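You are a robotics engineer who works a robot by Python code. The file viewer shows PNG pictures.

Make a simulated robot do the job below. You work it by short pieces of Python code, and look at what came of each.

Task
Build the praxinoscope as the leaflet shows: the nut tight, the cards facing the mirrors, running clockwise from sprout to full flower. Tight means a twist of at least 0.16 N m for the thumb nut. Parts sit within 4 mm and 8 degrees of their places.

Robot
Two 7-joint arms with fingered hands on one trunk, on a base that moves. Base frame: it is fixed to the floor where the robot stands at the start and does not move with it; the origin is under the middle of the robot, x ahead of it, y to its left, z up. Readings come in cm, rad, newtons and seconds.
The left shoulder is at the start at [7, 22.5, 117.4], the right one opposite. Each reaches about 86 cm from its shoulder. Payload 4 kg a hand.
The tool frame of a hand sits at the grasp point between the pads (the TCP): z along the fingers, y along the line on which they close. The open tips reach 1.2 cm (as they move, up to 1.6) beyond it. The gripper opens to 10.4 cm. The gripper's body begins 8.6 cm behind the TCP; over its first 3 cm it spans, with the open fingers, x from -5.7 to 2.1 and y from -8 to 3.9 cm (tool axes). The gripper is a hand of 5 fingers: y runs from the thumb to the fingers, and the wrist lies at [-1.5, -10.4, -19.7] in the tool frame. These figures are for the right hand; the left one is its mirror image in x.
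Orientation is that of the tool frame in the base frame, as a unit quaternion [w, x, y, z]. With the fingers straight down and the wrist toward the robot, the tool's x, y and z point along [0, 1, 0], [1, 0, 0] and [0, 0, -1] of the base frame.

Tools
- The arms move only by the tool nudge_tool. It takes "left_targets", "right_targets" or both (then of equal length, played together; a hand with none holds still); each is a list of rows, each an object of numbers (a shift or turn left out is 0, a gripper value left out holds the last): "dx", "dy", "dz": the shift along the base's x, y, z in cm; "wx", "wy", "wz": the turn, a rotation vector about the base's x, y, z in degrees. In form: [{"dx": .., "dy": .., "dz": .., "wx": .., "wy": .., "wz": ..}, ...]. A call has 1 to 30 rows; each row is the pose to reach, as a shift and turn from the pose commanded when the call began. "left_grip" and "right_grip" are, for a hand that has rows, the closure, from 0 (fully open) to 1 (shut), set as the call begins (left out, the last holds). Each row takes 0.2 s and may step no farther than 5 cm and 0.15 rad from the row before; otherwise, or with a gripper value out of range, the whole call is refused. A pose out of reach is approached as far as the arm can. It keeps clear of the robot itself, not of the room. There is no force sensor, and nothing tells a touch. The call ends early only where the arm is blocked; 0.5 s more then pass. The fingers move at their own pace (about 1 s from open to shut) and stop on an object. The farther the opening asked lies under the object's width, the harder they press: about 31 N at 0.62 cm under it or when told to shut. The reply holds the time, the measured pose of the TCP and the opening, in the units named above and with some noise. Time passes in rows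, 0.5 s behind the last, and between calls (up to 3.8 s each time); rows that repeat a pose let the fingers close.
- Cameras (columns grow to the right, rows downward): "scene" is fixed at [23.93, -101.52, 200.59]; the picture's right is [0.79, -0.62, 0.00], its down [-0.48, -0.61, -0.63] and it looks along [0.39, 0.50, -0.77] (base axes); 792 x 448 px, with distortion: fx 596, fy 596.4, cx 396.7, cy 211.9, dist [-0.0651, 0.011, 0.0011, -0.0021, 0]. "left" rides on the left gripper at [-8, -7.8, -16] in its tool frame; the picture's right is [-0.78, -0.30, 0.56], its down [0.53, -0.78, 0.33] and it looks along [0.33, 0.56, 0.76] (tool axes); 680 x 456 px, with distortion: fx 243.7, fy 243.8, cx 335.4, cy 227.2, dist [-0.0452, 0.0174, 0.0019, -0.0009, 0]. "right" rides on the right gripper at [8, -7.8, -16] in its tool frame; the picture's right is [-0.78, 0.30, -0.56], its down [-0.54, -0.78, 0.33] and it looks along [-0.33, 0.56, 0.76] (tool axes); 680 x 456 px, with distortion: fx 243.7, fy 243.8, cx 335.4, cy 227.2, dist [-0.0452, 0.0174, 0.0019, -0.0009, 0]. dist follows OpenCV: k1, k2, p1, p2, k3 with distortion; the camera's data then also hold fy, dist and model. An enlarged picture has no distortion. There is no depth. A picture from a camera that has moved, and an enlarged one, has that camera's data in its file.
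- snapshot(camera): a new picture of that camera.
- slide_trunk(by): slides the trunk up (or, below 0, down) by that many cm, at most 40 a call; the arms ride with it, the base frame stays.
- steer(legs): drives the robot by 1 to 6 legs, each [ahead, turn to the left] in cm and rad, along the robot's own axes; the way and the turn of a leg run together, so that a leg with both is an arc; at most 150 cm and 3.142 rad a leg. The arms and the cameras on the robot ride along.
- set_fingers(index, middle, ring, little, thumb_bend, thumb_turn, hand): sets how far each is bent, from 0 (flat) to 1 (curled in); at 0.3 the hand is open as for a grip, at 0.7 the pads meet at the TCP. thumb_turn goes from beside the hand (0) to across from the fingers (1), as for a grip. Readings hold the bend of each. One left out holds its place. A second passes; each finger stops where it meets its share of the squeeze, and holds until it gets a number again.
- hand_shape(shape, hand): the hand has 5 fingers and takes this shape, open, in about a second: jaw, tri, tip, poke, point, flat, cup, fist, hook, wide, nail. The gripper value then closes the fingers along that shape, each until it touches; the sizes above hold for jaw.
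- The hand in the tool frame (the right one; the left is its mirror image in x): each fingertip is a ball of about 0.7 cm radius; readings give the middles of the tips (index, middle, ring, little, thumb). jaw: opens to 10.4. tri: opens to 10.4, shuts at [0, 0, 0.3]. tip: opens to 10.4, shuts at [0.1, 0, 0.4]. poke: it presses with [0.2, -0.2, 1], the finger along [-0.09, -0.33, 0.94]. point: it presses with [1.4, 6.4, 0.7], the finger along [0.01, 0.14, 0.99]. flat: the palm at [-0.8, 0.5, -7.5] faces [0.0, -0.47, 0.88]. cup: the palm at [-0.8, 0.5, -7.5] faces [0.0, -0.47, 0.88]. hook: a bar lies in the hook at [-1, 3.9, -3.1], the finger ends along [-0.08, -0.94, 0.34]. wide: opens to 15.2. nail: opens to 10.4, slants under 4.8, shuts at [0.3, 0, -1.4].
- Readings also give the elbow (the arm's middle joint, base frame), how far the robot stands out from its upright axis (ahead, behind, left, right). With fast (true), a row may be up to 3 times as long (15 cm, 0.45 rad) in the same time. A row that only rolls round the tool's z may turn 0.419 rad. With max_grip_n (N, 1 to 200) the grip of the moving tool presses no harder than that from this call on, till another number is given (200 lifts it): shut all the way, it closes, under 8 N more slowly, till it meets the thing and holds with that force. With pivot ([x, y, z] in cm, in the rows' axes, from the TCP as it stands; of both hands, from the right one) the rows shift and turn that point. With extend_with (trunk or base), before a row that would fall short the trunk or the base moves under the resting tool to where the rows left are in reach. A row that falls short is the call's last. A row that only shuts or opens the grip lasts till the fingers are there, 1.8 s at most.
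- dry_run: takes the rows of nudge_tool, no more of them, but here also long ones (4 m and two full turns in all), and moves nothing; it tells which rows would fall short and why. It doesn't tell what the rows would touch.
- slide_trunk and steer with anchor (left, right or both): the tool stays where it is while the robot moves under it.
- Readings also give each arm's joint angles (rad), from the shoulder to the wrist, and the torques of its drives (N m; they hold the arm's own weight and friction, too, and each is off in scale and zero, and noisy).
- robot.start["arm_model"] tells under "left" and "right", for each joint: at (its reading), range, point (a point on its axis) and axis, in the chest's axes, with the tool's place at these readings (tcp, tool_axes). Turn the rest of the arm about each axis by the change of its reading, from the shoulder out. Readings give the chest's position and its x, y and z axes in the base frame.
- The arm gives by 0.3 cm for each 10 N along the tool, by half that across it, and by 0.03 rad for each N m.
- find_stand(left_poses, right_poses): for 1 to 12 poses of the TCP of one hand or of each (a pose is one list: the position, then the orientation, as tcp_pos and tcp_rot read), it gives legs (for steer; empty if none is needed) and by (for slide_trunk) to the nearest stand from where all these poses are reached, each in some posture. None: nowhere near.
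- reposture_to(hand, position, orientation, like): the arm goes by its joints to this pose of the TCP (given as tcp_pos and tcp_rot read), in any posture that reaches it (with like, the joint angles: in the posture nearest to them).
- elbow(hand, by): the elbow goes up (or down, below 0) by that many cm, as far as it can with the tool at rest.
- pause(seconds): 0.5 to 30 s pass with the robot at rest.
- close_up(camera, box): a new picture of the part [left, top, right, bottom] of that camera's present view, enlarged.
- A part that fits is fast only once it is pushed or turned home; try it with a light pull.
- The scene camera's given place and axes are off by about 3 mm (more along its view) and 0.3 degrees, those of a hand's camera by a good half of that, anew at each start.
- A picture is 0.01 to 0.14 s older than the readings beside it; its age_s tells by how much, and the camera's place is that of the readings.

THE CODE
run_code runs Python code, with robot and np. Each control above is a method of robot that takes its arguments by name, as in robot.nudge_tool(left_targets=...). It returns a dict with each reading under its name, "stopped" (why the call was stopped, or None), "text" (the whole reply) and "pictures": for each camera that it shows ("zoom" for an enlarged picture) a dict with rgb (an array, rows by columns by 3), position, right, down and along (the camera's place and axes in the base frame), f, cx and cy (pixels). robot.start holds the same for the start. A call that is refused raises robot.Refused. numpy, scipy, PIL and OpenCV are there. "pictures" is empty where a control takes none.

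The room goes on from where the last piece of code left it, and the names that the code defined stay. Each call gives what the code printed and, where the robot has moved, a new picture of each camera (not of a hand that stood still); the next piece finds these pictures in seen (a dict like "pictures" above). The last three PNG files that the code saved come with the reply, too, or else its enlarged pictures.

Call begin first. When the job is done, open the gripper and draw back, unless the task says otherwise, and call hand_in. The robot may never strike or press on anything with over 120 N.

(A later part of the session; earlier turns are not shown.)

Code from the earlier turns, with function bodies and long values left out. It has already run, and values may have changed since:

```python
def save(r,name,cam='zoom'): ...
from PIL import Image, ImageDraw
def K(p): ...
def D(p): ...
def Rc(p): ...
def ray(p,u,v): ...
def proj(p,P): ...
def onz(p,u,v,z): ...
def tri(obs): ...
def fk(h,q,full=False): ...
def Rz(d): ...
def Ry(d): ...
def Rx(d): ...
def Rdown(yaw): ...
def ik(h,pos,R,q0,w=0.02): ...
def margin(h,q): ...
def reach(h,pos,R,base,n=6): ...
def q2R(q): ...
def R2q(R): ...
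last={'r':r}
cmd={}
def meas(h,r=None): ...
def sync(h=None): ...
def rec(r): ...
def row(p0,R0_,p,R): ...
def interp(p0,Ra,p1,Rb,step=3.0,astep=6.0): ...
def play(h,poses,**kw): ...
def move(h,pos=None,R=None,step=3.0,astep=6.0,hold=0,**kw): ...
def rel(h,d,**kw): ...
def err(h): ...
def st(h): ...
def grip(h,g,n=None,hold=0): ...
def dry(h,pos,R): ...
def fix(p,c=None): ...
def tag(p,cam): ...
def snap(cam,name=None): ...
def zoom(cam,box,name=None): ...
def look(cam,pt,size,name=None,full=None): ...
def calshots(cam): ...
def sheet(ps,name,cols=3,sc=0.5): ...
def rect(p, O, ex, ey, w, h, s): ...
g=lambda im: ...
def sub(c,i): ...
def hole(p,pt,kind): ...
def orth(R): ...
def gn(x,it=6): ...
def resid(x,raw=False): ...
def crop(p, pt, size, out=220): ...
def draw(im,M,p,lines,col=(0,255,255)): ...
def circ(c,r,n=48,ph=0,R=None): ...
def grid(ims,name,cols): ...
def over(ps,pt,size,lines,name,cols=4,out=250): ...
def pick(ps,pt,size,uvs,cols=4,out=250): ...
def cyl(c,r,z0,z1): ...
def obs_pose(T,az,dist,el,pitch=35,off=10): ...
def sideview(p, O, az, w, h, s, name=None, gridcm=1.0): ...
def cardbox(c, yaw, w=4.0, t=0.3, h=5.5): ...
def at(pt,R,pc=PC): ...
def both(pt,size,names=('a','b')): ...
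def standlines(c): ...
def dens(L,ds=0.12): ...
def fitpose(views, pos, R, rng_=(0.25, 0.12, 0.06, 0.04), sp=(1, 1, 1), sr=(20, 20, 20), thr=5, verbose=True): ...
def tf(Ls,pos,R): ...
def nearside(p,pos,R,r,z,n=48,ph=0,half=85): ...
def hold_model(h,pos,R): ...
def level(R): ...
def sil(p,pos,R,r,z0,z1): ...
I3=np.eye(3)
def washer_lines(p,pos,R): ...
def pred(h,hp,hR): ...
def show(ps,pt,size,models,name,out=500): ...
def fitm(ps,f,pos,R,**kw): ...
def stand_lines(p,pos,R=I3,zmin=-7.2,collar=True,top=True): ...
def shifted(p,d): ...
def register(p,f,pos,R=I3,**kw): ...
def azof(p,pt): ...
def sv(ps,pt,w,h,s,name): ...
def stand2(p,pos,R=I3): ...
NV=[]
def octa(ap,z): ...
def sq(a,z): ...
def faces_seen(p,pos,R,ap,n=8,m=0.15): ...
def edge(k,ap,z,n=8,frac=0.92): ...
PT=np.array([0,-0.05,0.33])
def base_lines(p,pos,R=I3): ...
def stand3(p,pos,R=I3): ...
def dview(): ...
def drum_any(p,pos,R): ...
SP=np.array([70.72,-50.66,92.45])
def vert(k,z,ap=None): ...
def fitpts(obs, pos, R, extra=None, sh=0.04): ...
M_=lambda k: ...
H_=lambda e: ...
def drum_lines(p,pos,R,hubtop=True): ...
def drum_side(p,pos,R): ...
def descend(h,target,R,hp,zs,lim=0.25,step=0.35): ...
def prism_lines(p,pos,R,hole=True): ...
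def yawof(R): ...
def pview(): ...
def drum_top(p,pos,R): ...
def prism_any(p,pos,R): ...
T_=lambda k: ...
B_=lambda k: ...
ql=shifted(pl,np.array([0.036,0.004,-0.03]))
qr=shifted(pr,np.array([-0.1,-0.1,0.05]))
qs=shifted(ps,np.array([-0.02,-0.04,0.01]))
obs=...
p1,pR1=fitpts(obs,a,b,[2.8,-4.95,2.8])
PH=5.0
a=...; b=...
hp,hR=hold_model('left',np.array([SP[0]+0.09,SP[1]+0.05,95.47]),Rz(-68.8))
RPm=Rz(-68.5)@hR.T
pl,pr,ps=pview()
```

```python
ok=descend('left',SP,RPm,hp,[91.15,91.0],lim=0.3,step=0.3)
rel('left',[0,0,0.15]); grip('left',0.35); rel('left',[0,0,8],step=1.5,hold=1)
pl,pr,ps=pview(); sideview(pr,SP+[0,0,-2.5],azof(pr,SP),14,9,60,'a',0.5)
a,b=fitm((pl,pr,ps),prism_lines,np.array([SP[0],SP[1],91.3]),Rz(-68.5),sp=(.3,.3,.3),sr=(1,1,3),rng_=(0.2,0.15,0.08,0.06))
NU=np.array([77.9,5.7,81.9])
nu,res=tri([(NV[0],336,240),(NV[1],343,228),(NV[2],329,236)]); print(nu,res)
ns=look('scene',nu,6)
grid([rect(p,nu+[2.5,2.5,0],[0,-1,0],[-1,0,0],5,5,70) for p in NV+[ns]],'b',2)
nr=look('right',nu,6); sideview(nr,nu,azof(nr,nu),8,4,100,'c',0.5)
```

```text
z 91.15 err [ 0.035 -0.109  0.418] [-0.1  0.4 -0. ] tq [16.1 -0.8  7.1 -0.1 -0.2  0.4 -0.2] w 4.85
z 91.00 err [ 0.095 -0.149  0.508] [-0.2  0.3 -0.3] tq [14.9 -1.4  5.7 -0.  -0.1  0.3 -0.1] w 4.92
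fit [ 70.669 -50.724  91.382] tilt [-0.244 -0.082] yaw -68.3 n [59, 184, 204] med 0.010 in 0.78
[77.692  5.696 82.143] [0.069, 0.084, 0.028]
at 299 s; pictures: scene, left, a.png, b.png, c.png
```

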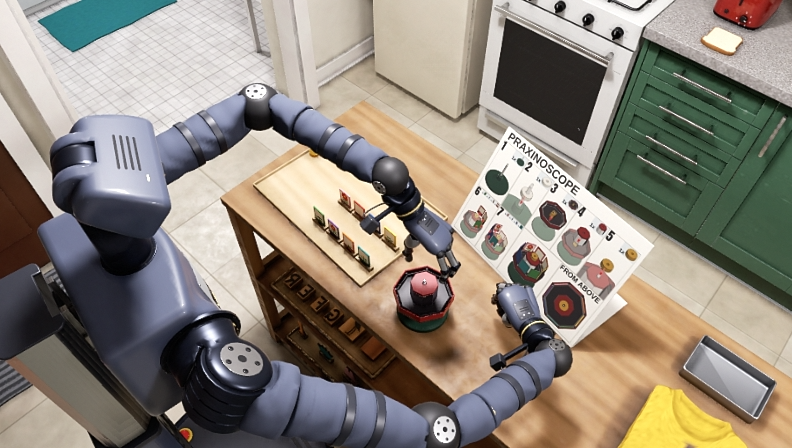

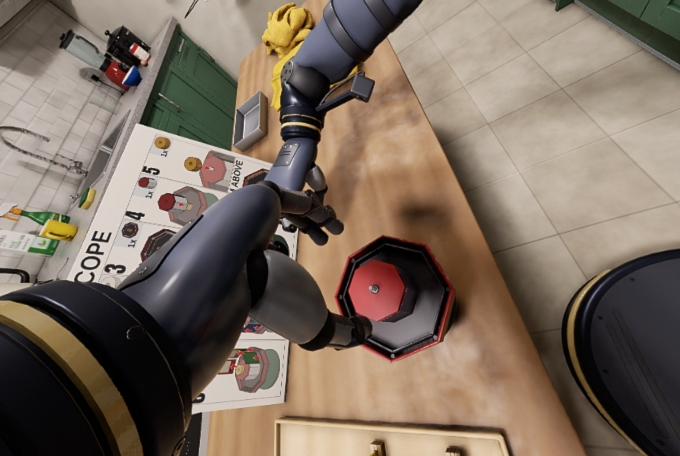

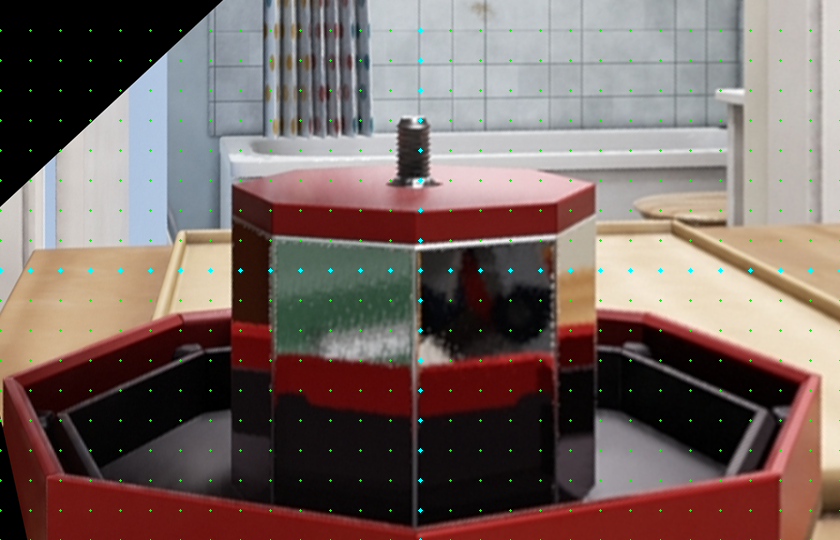

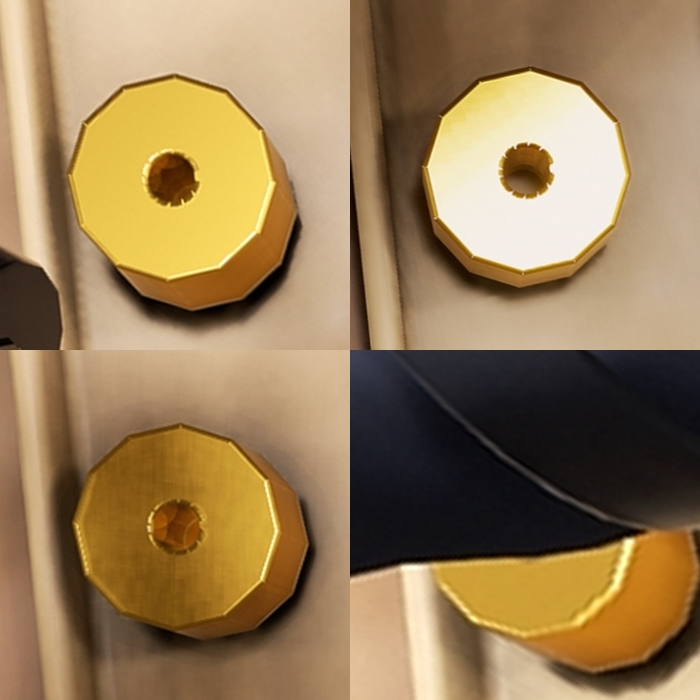

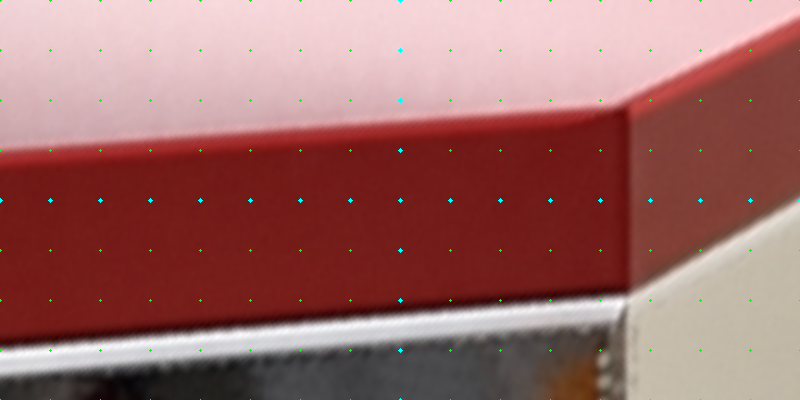

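```python
NAP=1.45; NH=1.25
def nut_lines(p,pos,R,bottom=True):
    v=R.T@(p['position']-pos); fs=faces_seen(p,pos,R,NAP,12,0.15); f0=faces_seen(p,pos,R,NAP,12,0.0); L=[]
    if v[2]>1.5: L+=[edge(k,NAP-0.01,-0.05,12) for k in range(12) if k not in f0]+[circ([0,0,0],0.36,16)]
    L+=[edge(k,NAP-0.03,-0.03,12) for k in f0]
    if bottom: L+=[edge(k,NAP-0.02,-NH,12) for k in fs]
    return L
RNu=Rdown(-16)
move('left',[74,-30,100],Rdown(-40)); move('left',[77.7,5.7,92],RNu,left_grip=0.6,max_grip_n=8,hold=1); st('left')
n1=look('left',nu,5); 
move('left',[77.7,5.7,85],RNu,step=2,hold=1); n2=look('left',nu,5); ns=look('scene',nu,6)
for p in NV+[n1,n2,ns]: fitm([p],nut_lines,np.array([77.7,5.7,81.95]),Rz(14),sp=(.3,.3,.02),sr=(.01,.01,5),rng_=(0.25,0.15,0.08,0.05))
nu,nR=fitm(NV+[n1,n2,ns],nut_lines,np.array([77.7,5.7,81.95]),Rz(14),sp=(.3,.3,.2),sr=(.01,.01,5),rng_=(0.25,0.15,0.1))
show((n1,n2,ns),nu,5.5,[(nut_lines,nu,nR)],'a',400)
```

```text
left pos [77.63  5.52 92.1 ] err [-0.07 -0.18  0.1 ] [-0.023 -0.16  -0.421] w 4.1 q [ 1.54  1.19 -1.79  1.44  1.65 -0.67 -0.09] elb [38.53, 14.8, 119.86]
fit [77.765  5.836 81.958] tilt [-0. -0.] yaw 13.3 n [98] med 0.008 in 0.87
fit [77.809  5.714 81.947] tilt [0. 0.] yaw 13.3 n [44] med 0.012 in 0.91
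fit [77.723  5.782 81.948] tilt [ 0. -0.] yaw 12.5 n [84] med 0.006 in 0.98
fit [77.806  5.751 81.961] tilt [ 0. -0.] yaw 13.0 n [77] med 0.009 in 0.86
fit [77.722  5.831 81.944] tilt [-0.  0.] yaw 12.9 n [80] med 0.008 in 0.88
fit [77.689  5.919 81.949] tilt [-0.  0.] yaw 13.9 n [100] med 0.020 in 0.62
fit [77.695  5.752 82.096] tilt [0. 0.] yaw 12.6 n [94, 47, 89, 78, 84, 78] med 0.023 in 0.53
at 305 s; pictures: scene, left, a.png
```

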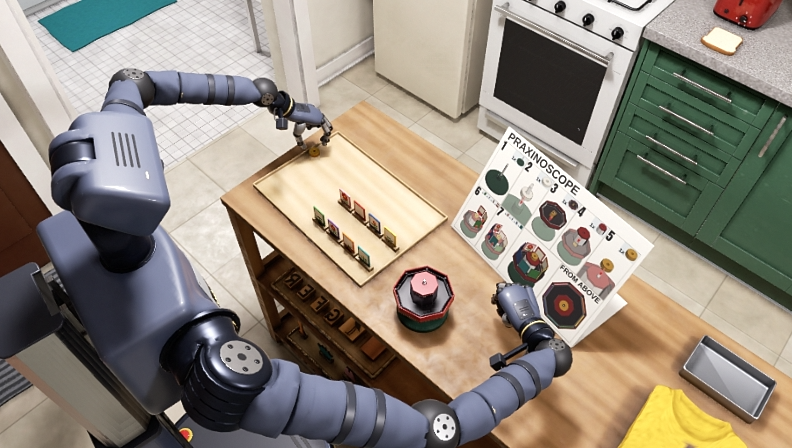

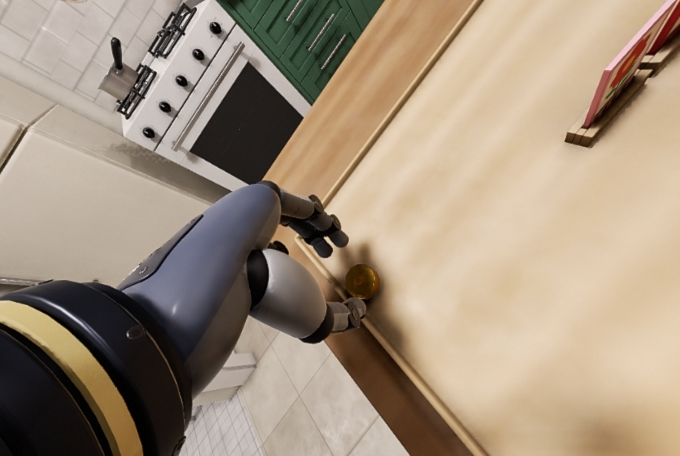

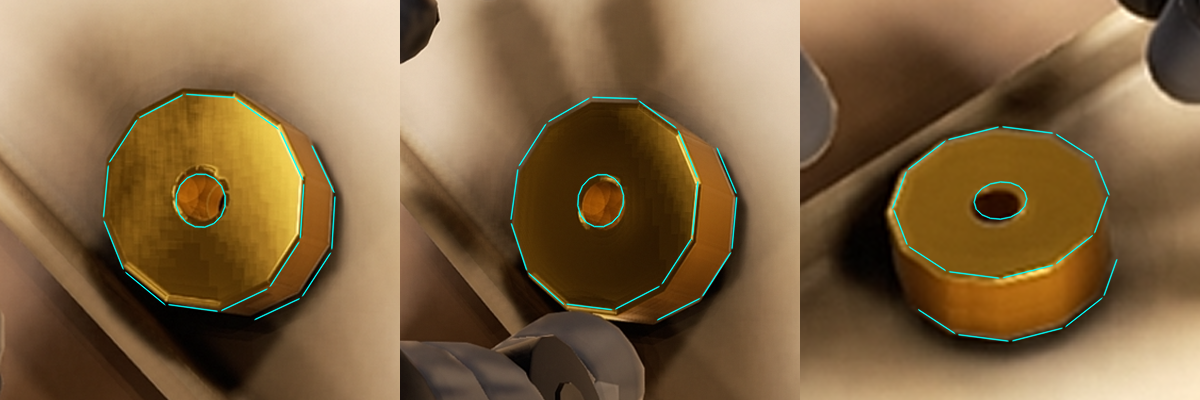

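```python
nu=np.array([77.75,5.79,81.97]); RNu=Rdown(-17)
grip('left',0.64)
for z in [82.6,81.9,81.6]:
    move('left',at([nu[0],nu[1]+0.03,z],RNu,PT),RNu,step=0.8,hold=1); st('left'); print(last['r']['left_joint torques'])
print(last['r']['left_fingertips'])
pl=look('left',nu,6,'b')
Image.fromarray(rect(pl,[nu[0],nu[1],81.7]+Rz(-17)@[4,3,0],Rz(-17)@[0,-1,0],Rz(-17)@[-1,0,0],6,8,80)).save('a.png')
```

```text
left pos [77.91  5.67 83.01] err [ 0.112 -0.135  0.08 ] [-0.068  0.092 -0.246] w 3.79 q [ 1.33  1.1  -1.8   1.29  1.75 -0.48 -0.24] elb [40.17, 13.52, 116.36]
[13.4, 2.52, 7.46, -0.47, 0.02, 0.72, -0.07]
left pos [77.79  5.83 82.36] err [-0.008  0.025  0.13 ] [ 0.024  0.16  -0.246] w 3.79 q [ 1.31  1.09 -1.8   1.28  1.75 -0.47 -0.25] elb [40.77, 13.06, 116.07]
[14.38, 3.13, 6.45, -0.19, -0.03, 0.81, -0.03]
left pos [77.87  5.68 82.09] err [ 0.072 -0.125  0.16 ] [ 0.024  0.16  -0.246] w 3.79 q [ 1.31  1.09 -1.79  1.27  1.76 -0.46 -0.25] elb [40.91, 13.33, 115.81]
[14.7, 3.24, 6.73, -0.36, -0.05, 0.85, -0.08]
[[-0.95, 2.62, 0.4], [0.83, 2.55, 0.32], [2.53, -0.69, -5.39], [3.71, -0.78, -6.11], [0.05, -2.57, 0.18]]
at 308 s; pictures: scene, left, b.png, a.png
```

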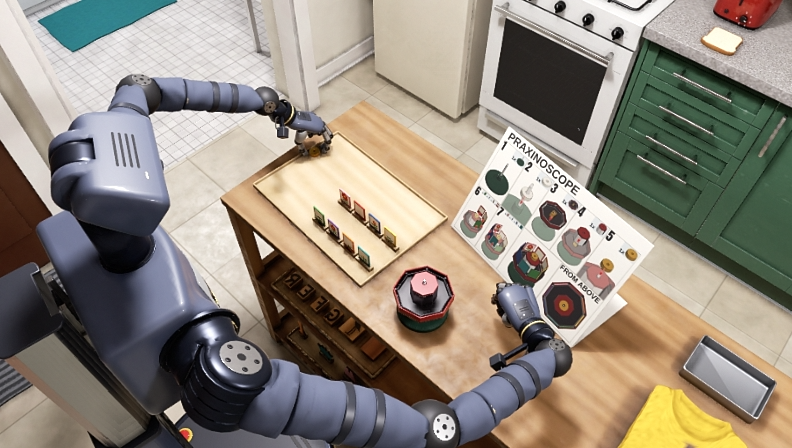

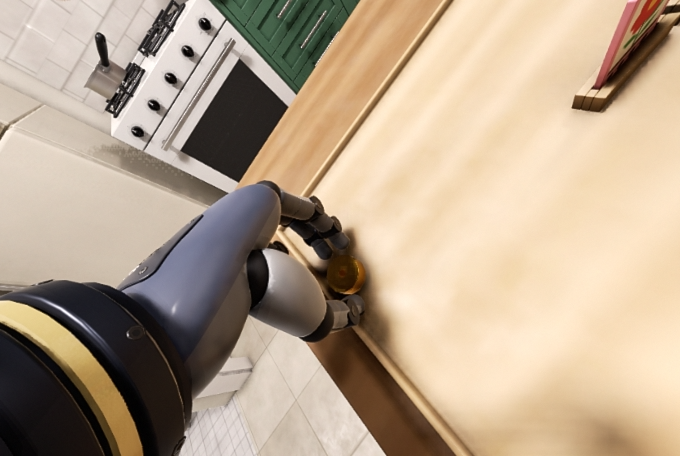

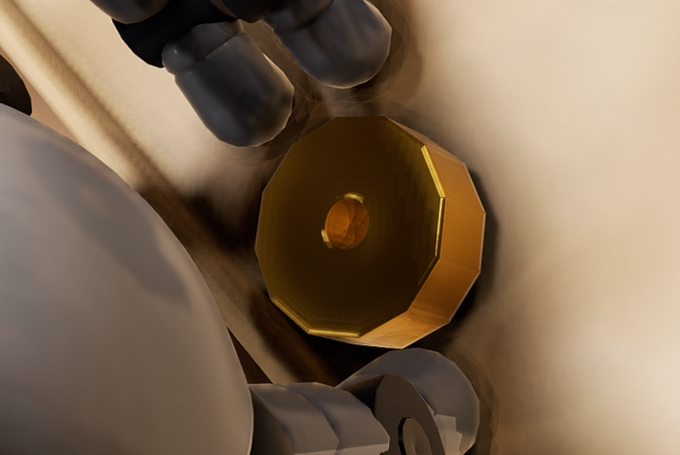

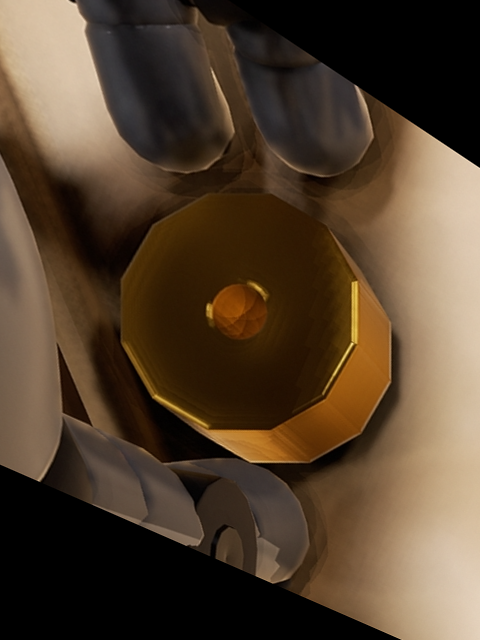

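```python
rel('left',[0,-0.05,-0.08],hold=1); print(last['r']['left_joint torques'])
grip('left',1.0,10,hold=3); st('left'); print(last['r']['left_fingertips'],last['r']['left_joint torques'])
rel('left',[0,0,2],step=0.6,hold=1); st('left')
pl=look('left',nu+[0,0,2],6,'b')
a,b=fitm([pl],nut_lines,nu+[0,0,2],Rz(-17),sp=(.2,.2,.1),sr=(3,3,5),rng_=(0.25,0.15,0.08,0.05))
r=rec(robot.pause(seconds=2)); print(r['left_grip_width'],r['left_fingertips'])
pl=look('left',nu+[0,0,2],6); ns=look('scene',nu+[0,0,2],6)
a,b=fitm([pl],nut_lines,a,b,sp=(.2,.2,.1),sr=(3,3,5),rng_=(0.15,0.08,0.05))
show((pl,ns),a,5.5,[(nut_lines,a,b)],'a',450)
```

```text
[13.92, 3.27, 6.88, -0.33, -0.1, 0.8, -0.05]
left pos [77.69  5.69 82.01] err [-0.108 -0.065  0.16 ] [ 0.024  0.16  -0.246] w 2.31 q [ 1.31  1.09 -1.8   1.28  1.75 -0.46 -0.24] elb [40.91, 13.33, 115.81]
[[-0.81, 1.77, 0.39], [0.85, 1.69, 0.3], [2.55, -0.66, -6.04], [3.57, -0.72, -6.59], [0.01, -1.96, 0.32]] [13.42, 2.78, 6.99, -0.66, 0.02, 0.87, -0.08]
left pos [77.75  5.62 84.06] err [-0.048 -0.135  0.21 ] [ 0.024  0.16  -0.246] w 2.11 q [ 1.35  1.11 -1.79  1.31  1.72 -0.5  -0.21] elb [40.33, 13.66, 116.97]
fit [77.836  5.749 83.882] tilt [-1.65  -1.485] yaw -20.3 n [59] med 0.007 in 0.95
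2.02 [[-0.93, 1.81, 0.37], [0.98, 1.62, 0.43], [2.46, -0.39, -6.64], [3.77, -0.46, -7.07], [-0.03, -1.92, 0.27]]
fit [77.803  5.721 83.87 ] tilt [-0.989 -1.484] yaw -19.0 n [56] med 0.005 in 0.80
at 314 s; pictures: scene, left, b.png, a.png
```

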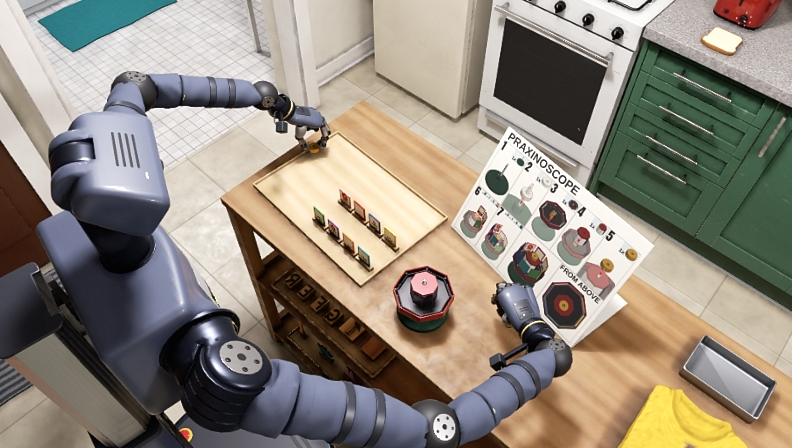

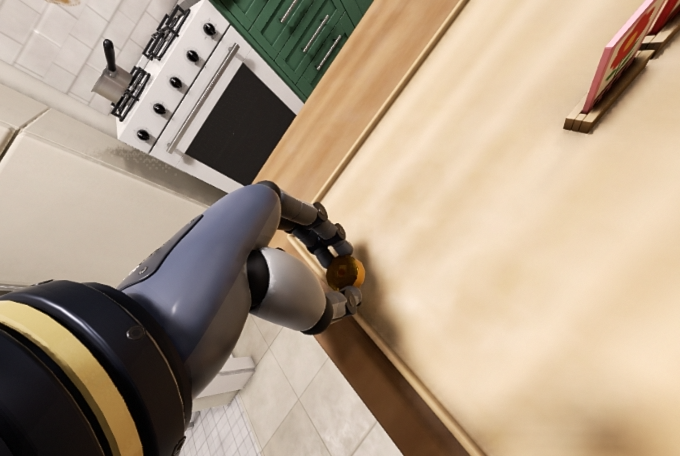

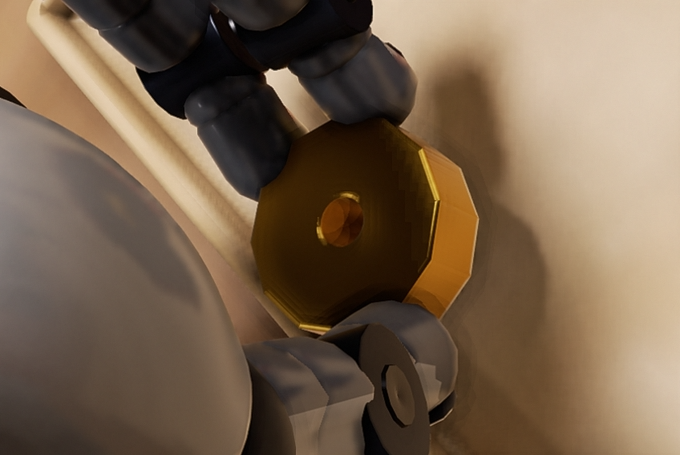

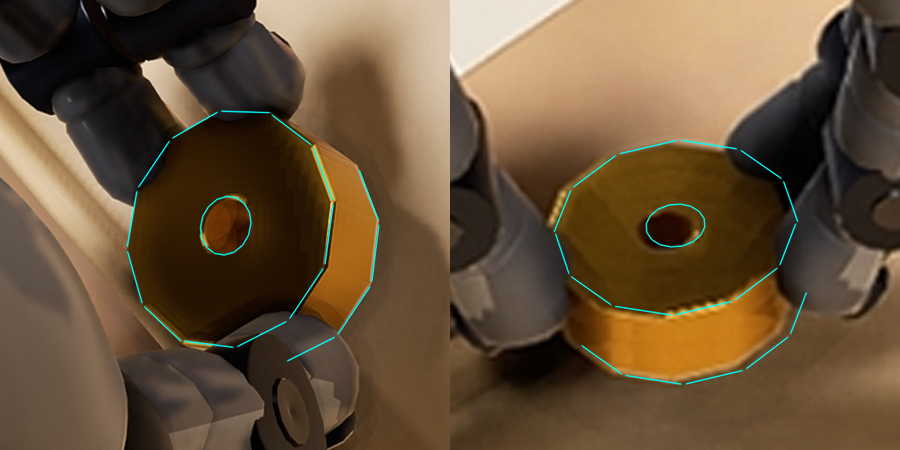

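```python
hp,hR=hold_model('left',np.array([77.78,5.72,83.87]),Rz(-18))
rel('left',[0,0,4],step=1); move('left',[82,-25,90],RNu,step=2); print(last['r']['left_grip_width'])
move('left',[78,-38,96.5],RNu,step=1.5); print(last['r']['left_grip_width'])
RN0=Rdown(0)
move('left',at(SP+[0,0,2.6],RN0,hp),RN0,step=1.2,astep=3,hold=1); st('left')
c=cmd['left'][0]
print(dry('left',c,Rdown(30))[:200]); print(dry('left',c,Rdown(-120))[:200]); print(dry('left',c,Rdown(-150))[:200])
pl,pr=both(SP+[0,0,1],7)
sv((pl,pr),SP+[0,0,1],6,6,80,'c')
```

```text
2.14
2.22
left pos [ 70.75 -50.63  95.13] err [ 0.023 -0.009  0.1  ] [-0.162  0.324 -0.081] w 2.24 q [ 1.54 -0.05 -1.72  1.52  0.9  -1.44  1.65] elb [57.59, -18.32, 119.64]
every row is in reach
left fingertips at the last pose, as now bent (base frame): [[72.7, -50.5, 94.8], [71.7, -49.0, 94.9], [69.2, -48.7, 101.8], [68.5, -47.7, 102.3], [69.1, -51.6, 94.9]]
every row is in reach
left fingertips at the last pose, as now bent (base frame): [[69.2, -51.8, 94.8], [70.8, -52.6, 94.9], [73.1, -51.6, 101.8], [74.2, -52.1, 102.3], [71.7, -49.0, 94.9]]
every row is in reach
left fingertips at the last pose, as now bent (base frame): [[68.8, -50.9, 94.8], [69.8, -52.4, 94.9], [72.3, -52.7, 101.8], [73.0, -53.6, 102.3], [72.4, -49.7, 94.9]]
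[-134, -91]
at 325 s; pictures: scene, left, a.png, b.png, c.png
```

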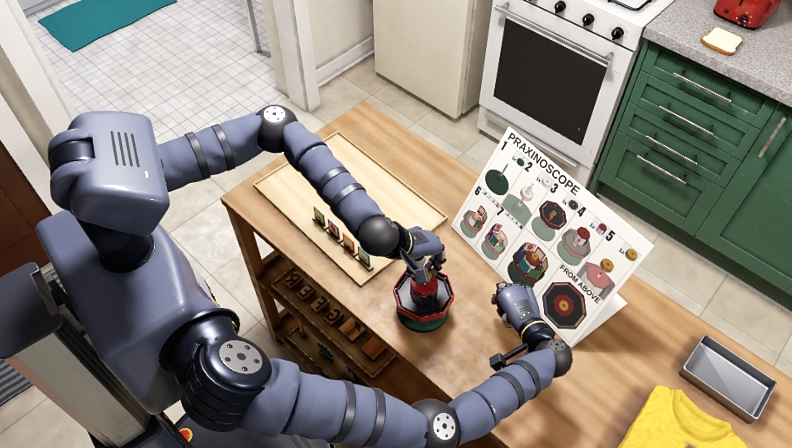

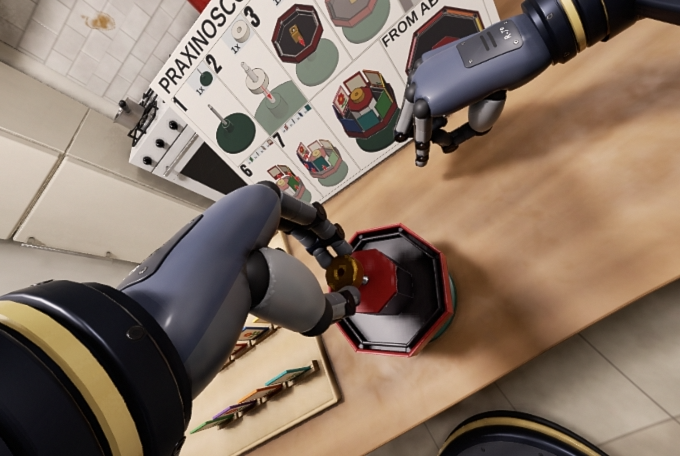

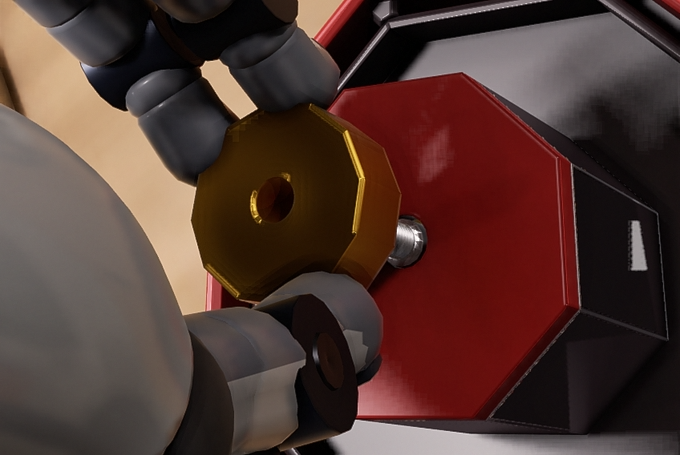

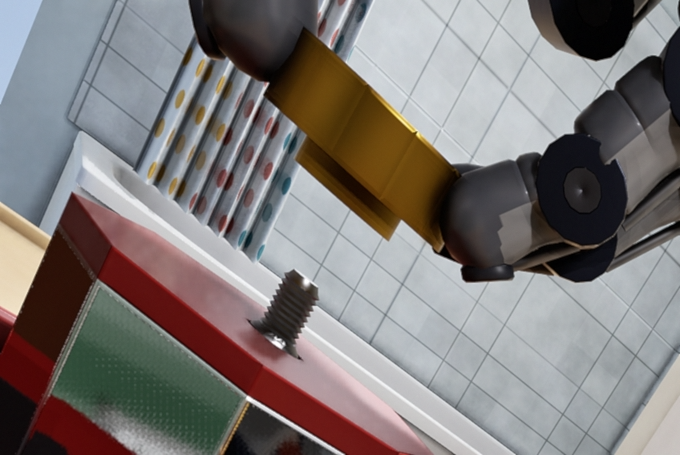

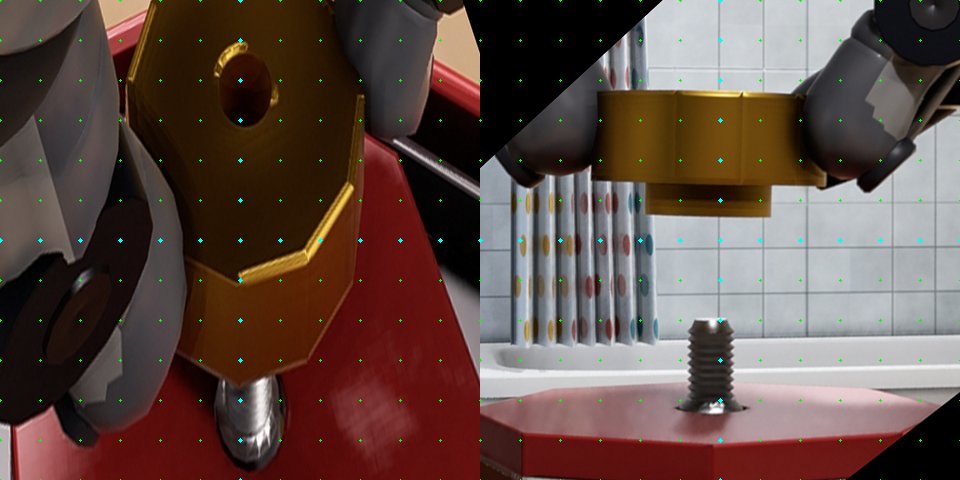

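```python
hp,hR=hold_model('left',np.array([SP[0]-0.04,SP[1]+0.0,95.25]),Ry(1.0))
RN0=Ry(-1.0)@cmd['left'][1]
ok=descend('left',SP,RN0,hp,[94.3],lim=0.25,step=0.4)
pl,pr=both(SP+[0,0,0.5],5,None); sv((pl,pr),SP+[0,0,0.5],5,5,90,'a')
ok=descend('left',SP,RN0,hp,[94.0,93.85,93.7,93.55],lim=0.2,step=0.3)
pl,pr=both(SP+[0,0,0.5],5,None); sv((pl,pr),SP+[0,0,0.5],5,5,90,'b')
```

```text
z 94.30 err [-0.021 -0.059  0.109] [-0.3  0.2 -0.1] tq [16.4 -1.1  7.   0.6 -1.   0.1 -0.1] w 2.17
[-136, -91]
z 94.00 err [-0.021 -0.079  0.259] [-0.3  0.2 -0.1] tq [16.8 -1.6  7.4  1.3 -0.9 -0.1 -0. ] w 2.13
z 93.85 err [ 0.089 -0.159  0.289] [-0.3  0.2 -0.1] tq [16.1 -2.4  6.9  0.4 -0.9  0.1 -0. ] w 2.13
z 93.70 err [ 0.059 -0.059 -0.001] [-0.3  0.4 -0. ] tq [16.6 -2.1  7.5  0.6 -0.9  0.1 -0.2] w 2.14
z 93.55 err [ 0.059 -0.089  0.119] [-0.2  0.3 -0.1] tq [16.8 -1.9  7.2 -0.  -1.   0.2 -0.1] w 2.14
[-135, -91]
at 328 s; pictures: scene, left, a.png, b.png
```

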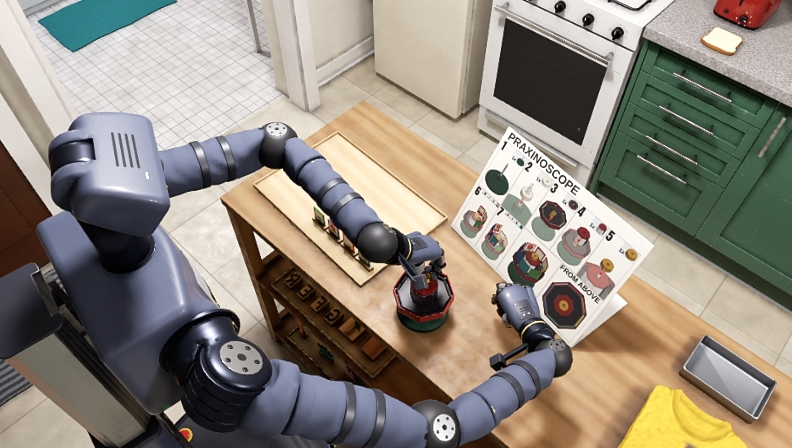

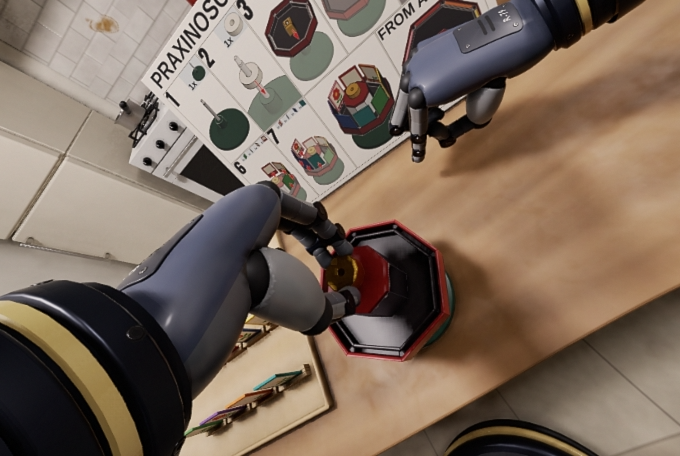

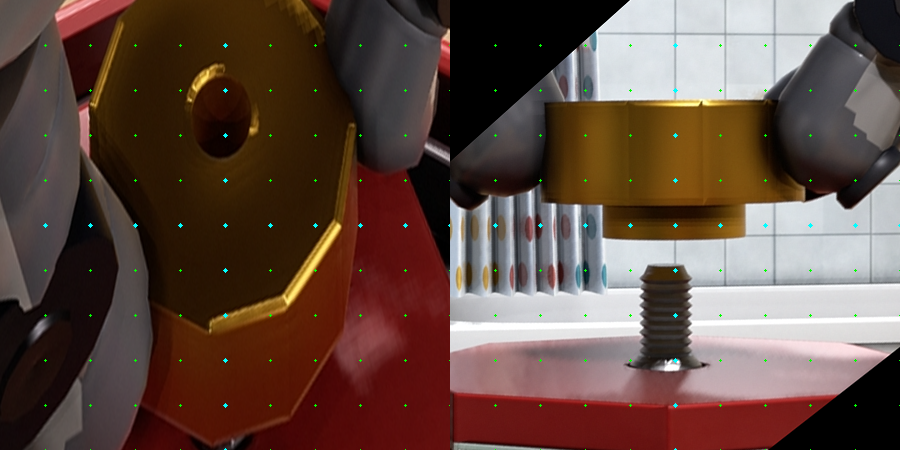

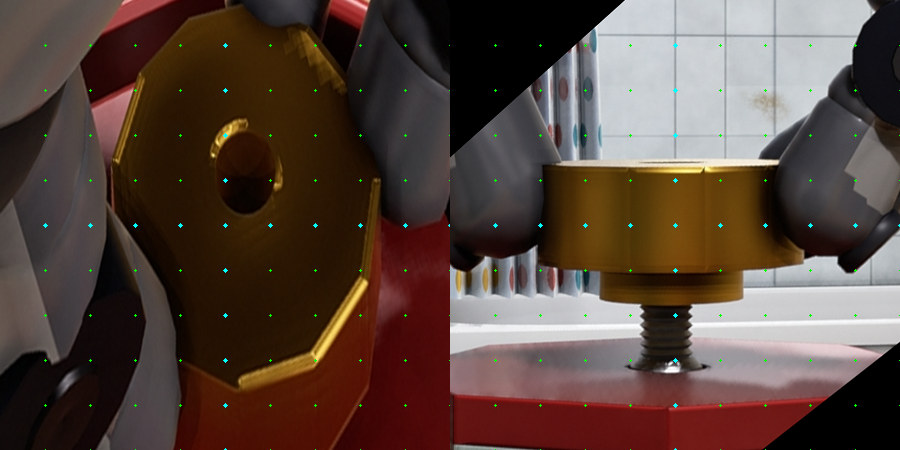

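```python
def nutside(name=None):
    pr=look('right',SP+[0,0,0.0],5); im=sideview(pr,SP+[0,0,0],azof(pr,SP),5,4,120,None,0)
    if name: Image.fromarray(im).save(name+'.png')
    f=im.astype(float); col=f[:,300+55:300+70].mean(1); gold=(col[:,0]>2.2*col[:,2]+8)&(col[:,1]>1.6*col[:,2])&(col[:,1]>0.45*col[:,0])
    rows=np.where(gold)[0]
    return im,(SP[2]+2-rows.max()/120 if len(rows) else None)
ims=[]
rel('left',[-0.05,0,0]); hp,hR=hold_model('left',np.array([SP[0],SP[1],93.55]),I3)
for z in [93.4,93.25,93.1]:
    ok=descend('left',SP,RN0,hp,[z],lim=0.3); im,zb=nutside(); ims.append(im); print('nut bottom',zb)
grid(ims,'a',2)
```

```text
z 93.40 err [ 0.089 -0.039  0.029] [-0.2  0.2 -0.1] tq [17.1 -1.4  7.7  1.  -1.2  0.4  0. ] w 2.12
nut bottom 91.90833333333333
z 93.25 err [ 0.079 -0.029  0.149] [-0.2  0.3 -0.1] tq [16.  -1.6  7.2  0.4 -0.8  0.1 -0.1] w 2.16
nut bottom 91.85000000000001
z 93.10 err [-0.031 -0.179  0.499] [-0.2  0.1 -0.1] tq [14.3 -1.3  6.   0.4 -0.6  0.1 -0.1] w 2.29
held up
nut bottom 91.94166666666666
at 330 s; pictures: scene, left, a.png
```

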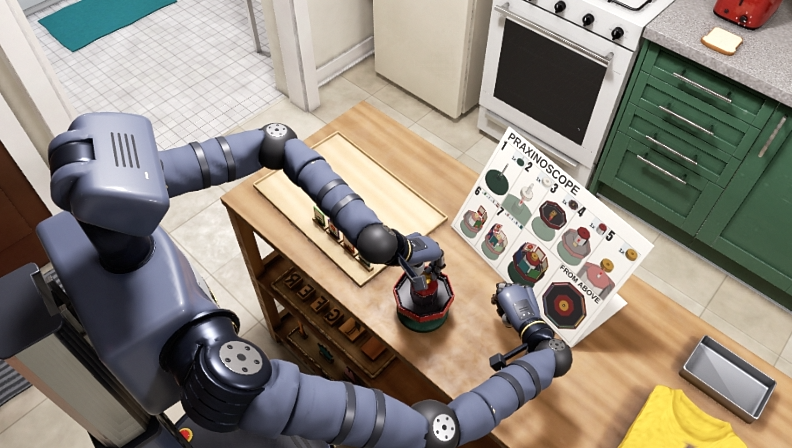

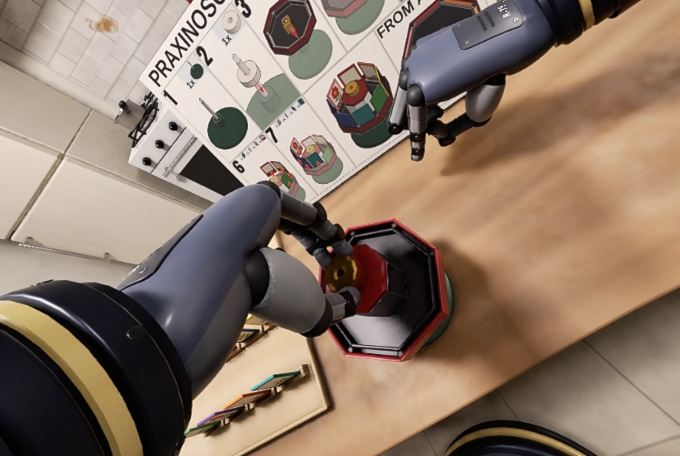

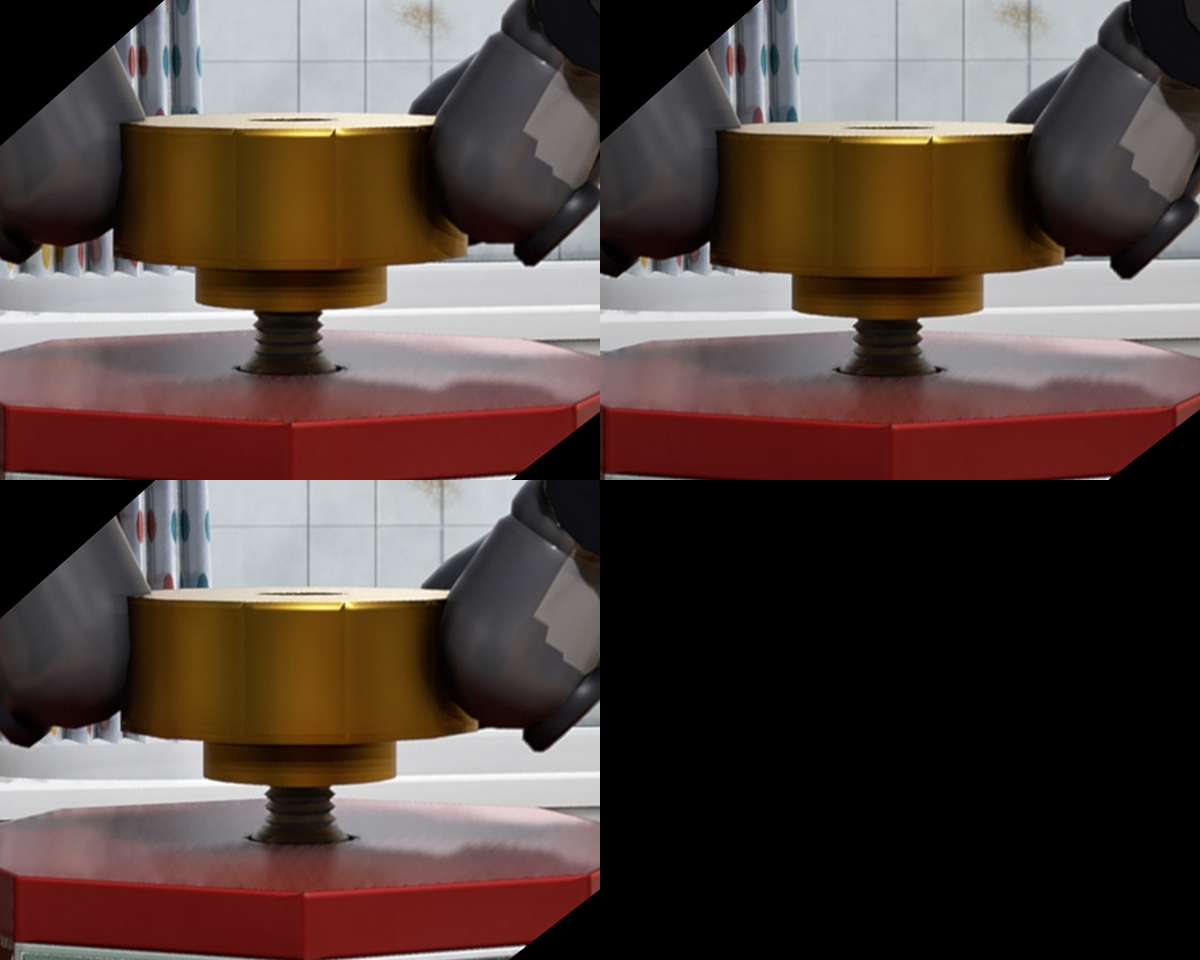

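```python
def turn(h,center,hp,Rs,ang,dz=0,astep=8,**kw):
    n=int(np.ceil(abs(ang)/astep)); ps=[]
    for k in range(1,n+1):
        R=Rz(ang*k/n)@Rs; ps.append((at(np.array(center)+[0,0,dz*k/n],R,hp),R))
    return play(h,ps,**kw)
move('left',at([SP[0],SP[1],93.22],RN0,hp),RN0)
ims=[]
for k in range(4):
    turn('left',[SP[0],SP[1],93.22-0.012*k],hp,cmd['left'][1],-30,-0.012,astep=6); e=err('left'); print(e[0],np.round(e[1],1),np.round(last['r']['left_joint torques'],1),last['r']['left_grip_width'],last['r']['left_joint angles'])
    ims.append(nutside()[0])
grid(ims,'a',2); look('left',SP,6,'b')
```

```text
[-0.04  -0.154  0.391] [ 0.   0.1 -0.3] [14.9 -1.3  6.8  0.6 -0.4  0.5 -0.1] 2.26 [1.412, 0.105, -1.635, 1.593, 0.827, -1.143, 1.107]
[-0.064 -0.159  0.393] [0.1 0.2 0. ] [16.2 -0.7  6.4  1.6  0.1  0.3 -0.1] 2.25 [1.429, 0.173, -1.637, 1.508, 1.206, -0.845, 0.382]
[ 0.001 -0.049  0.145] [ 0.2 -0.1  0. ] [16.4 -2.6  6.9  1.5  0.4  0.4 -0.1] 2.24 [1.374, 0.124, -1.524, 1.272, 1.703, -0.948, -0.552]
[-0.034 -0.07   0.127] [-0.1 -0.1 -0.4] [17.1 -1.8  5.8  2.   0.4  0.  -0.1] 2.23 [1.361, -0.056, -1.47, 0.888, 1.97, -1.295, -1.286]
at 336 s; pictures: scene, left, a.png, b.png
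```

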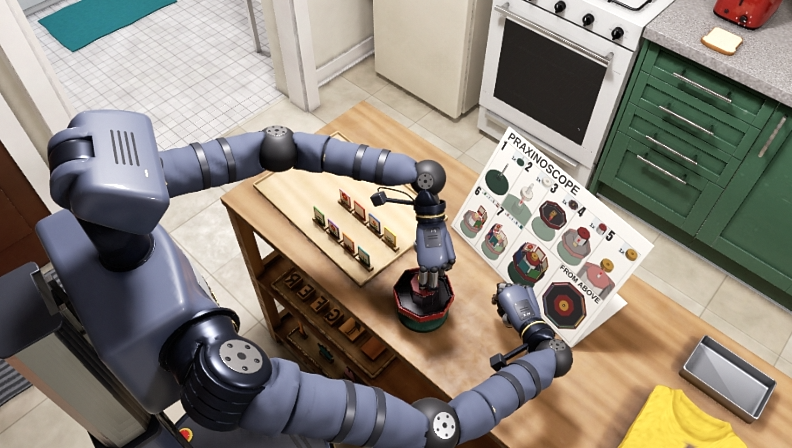

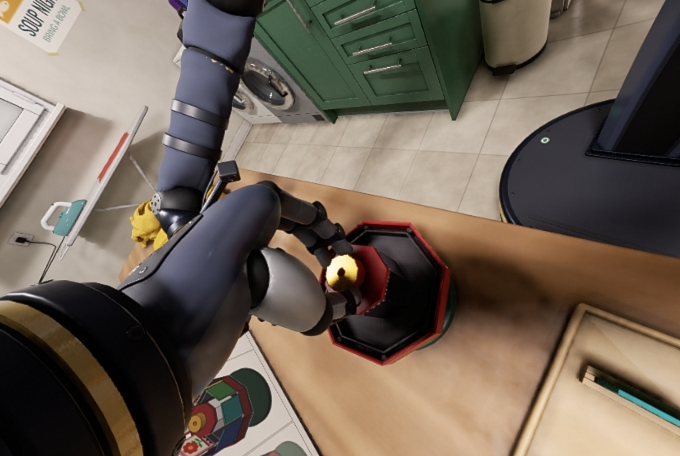

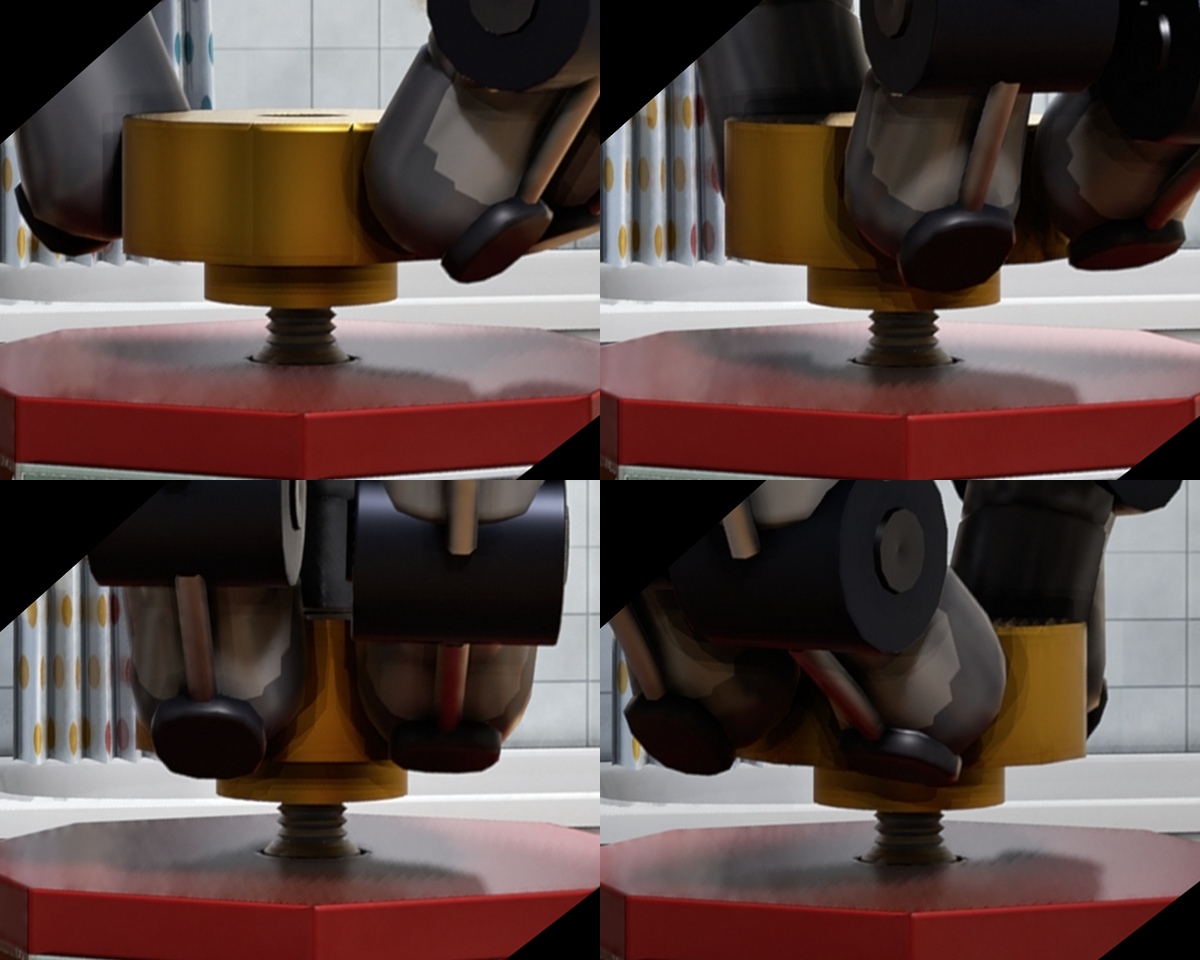

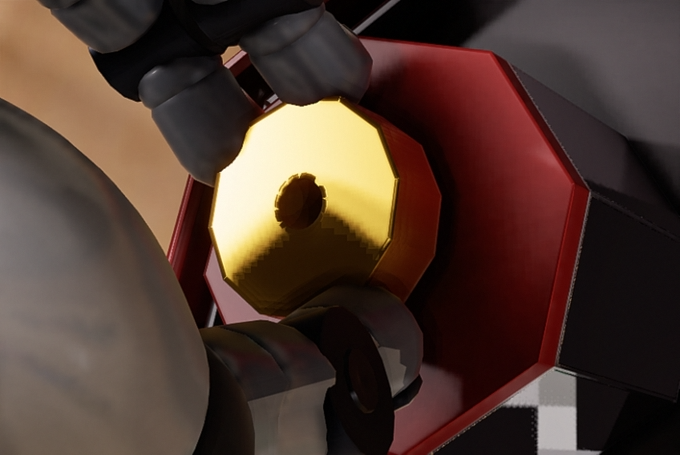

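```python
turn('left',[SP[0],SP[1],93.17],hp,cmd['left'][1],-30,-0.012,astep=6); st('left')
ims=[nutside()[0]]
rel('left',[0,0,0.5],step=0.25,hold=1); st('left'); print(last['r']['left_joint torques']); ims.append(nutside()[0])
rel('left',[0,0,-0.35]); grip('left',0.6); ims.append(nutside()[0])
ZN=93.3
turn('left',[SP[0],SP[1],ZN],hp,cmd['left'][1],150,0,astep=8); st('left'); ims.append(nutside()[0])
grid(ims,'a',2)
pl=look('left',SP,6,'b')
a,b=fitm([pl],lambda p,a,b:nut_lines(p,a,b,False),np.array([SP[0],SP[1],93.35]),I3,sp=(.2,.2,.05),sr=(.1,.1,10),rng_=(0.25,0.15,0.08,0.05))
```

```text
left pos [ 70.62 -50.88  93.31] err [-0.119 -0.186  0.371] [0.185 0.153 4.817] w 2.22 q [ 1.4  -0.36 -1.44  0.33  1.98 -1.67 -1.86] elb [54.91, -28.42, 116.16]
left pos [ 70.74 -50.84  93.37] err [ 0.001 -0.146 -0.069] [ 0.27  -0.16   4.973] w 2.12 q [ 1.4  -0.34 -1.44  0.35  1.97 -1.67 -1.85] elb [55.02, -27.82, 116.42]
[21.05, -1.16, 4.35, 1.54, 1.0, -0.8, 0.01]
left pos [ 70.65 -50.78  93.19] err [-0.071 -0.159  0.109] [0.282 0.027 4.784] w 4.0 q [ 1.43 -0.07 -1.67  1.49  0.78 -1.54  1.69] elb [57.31, -19.21, 116.14]
fit [ 70.626 -50.649  93.334] tilt [0.011 0.005] yaw 1.3 n [53] med 0.005 in 0.96
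at 344 s; pictures: scene, left, a.png, b.png
```

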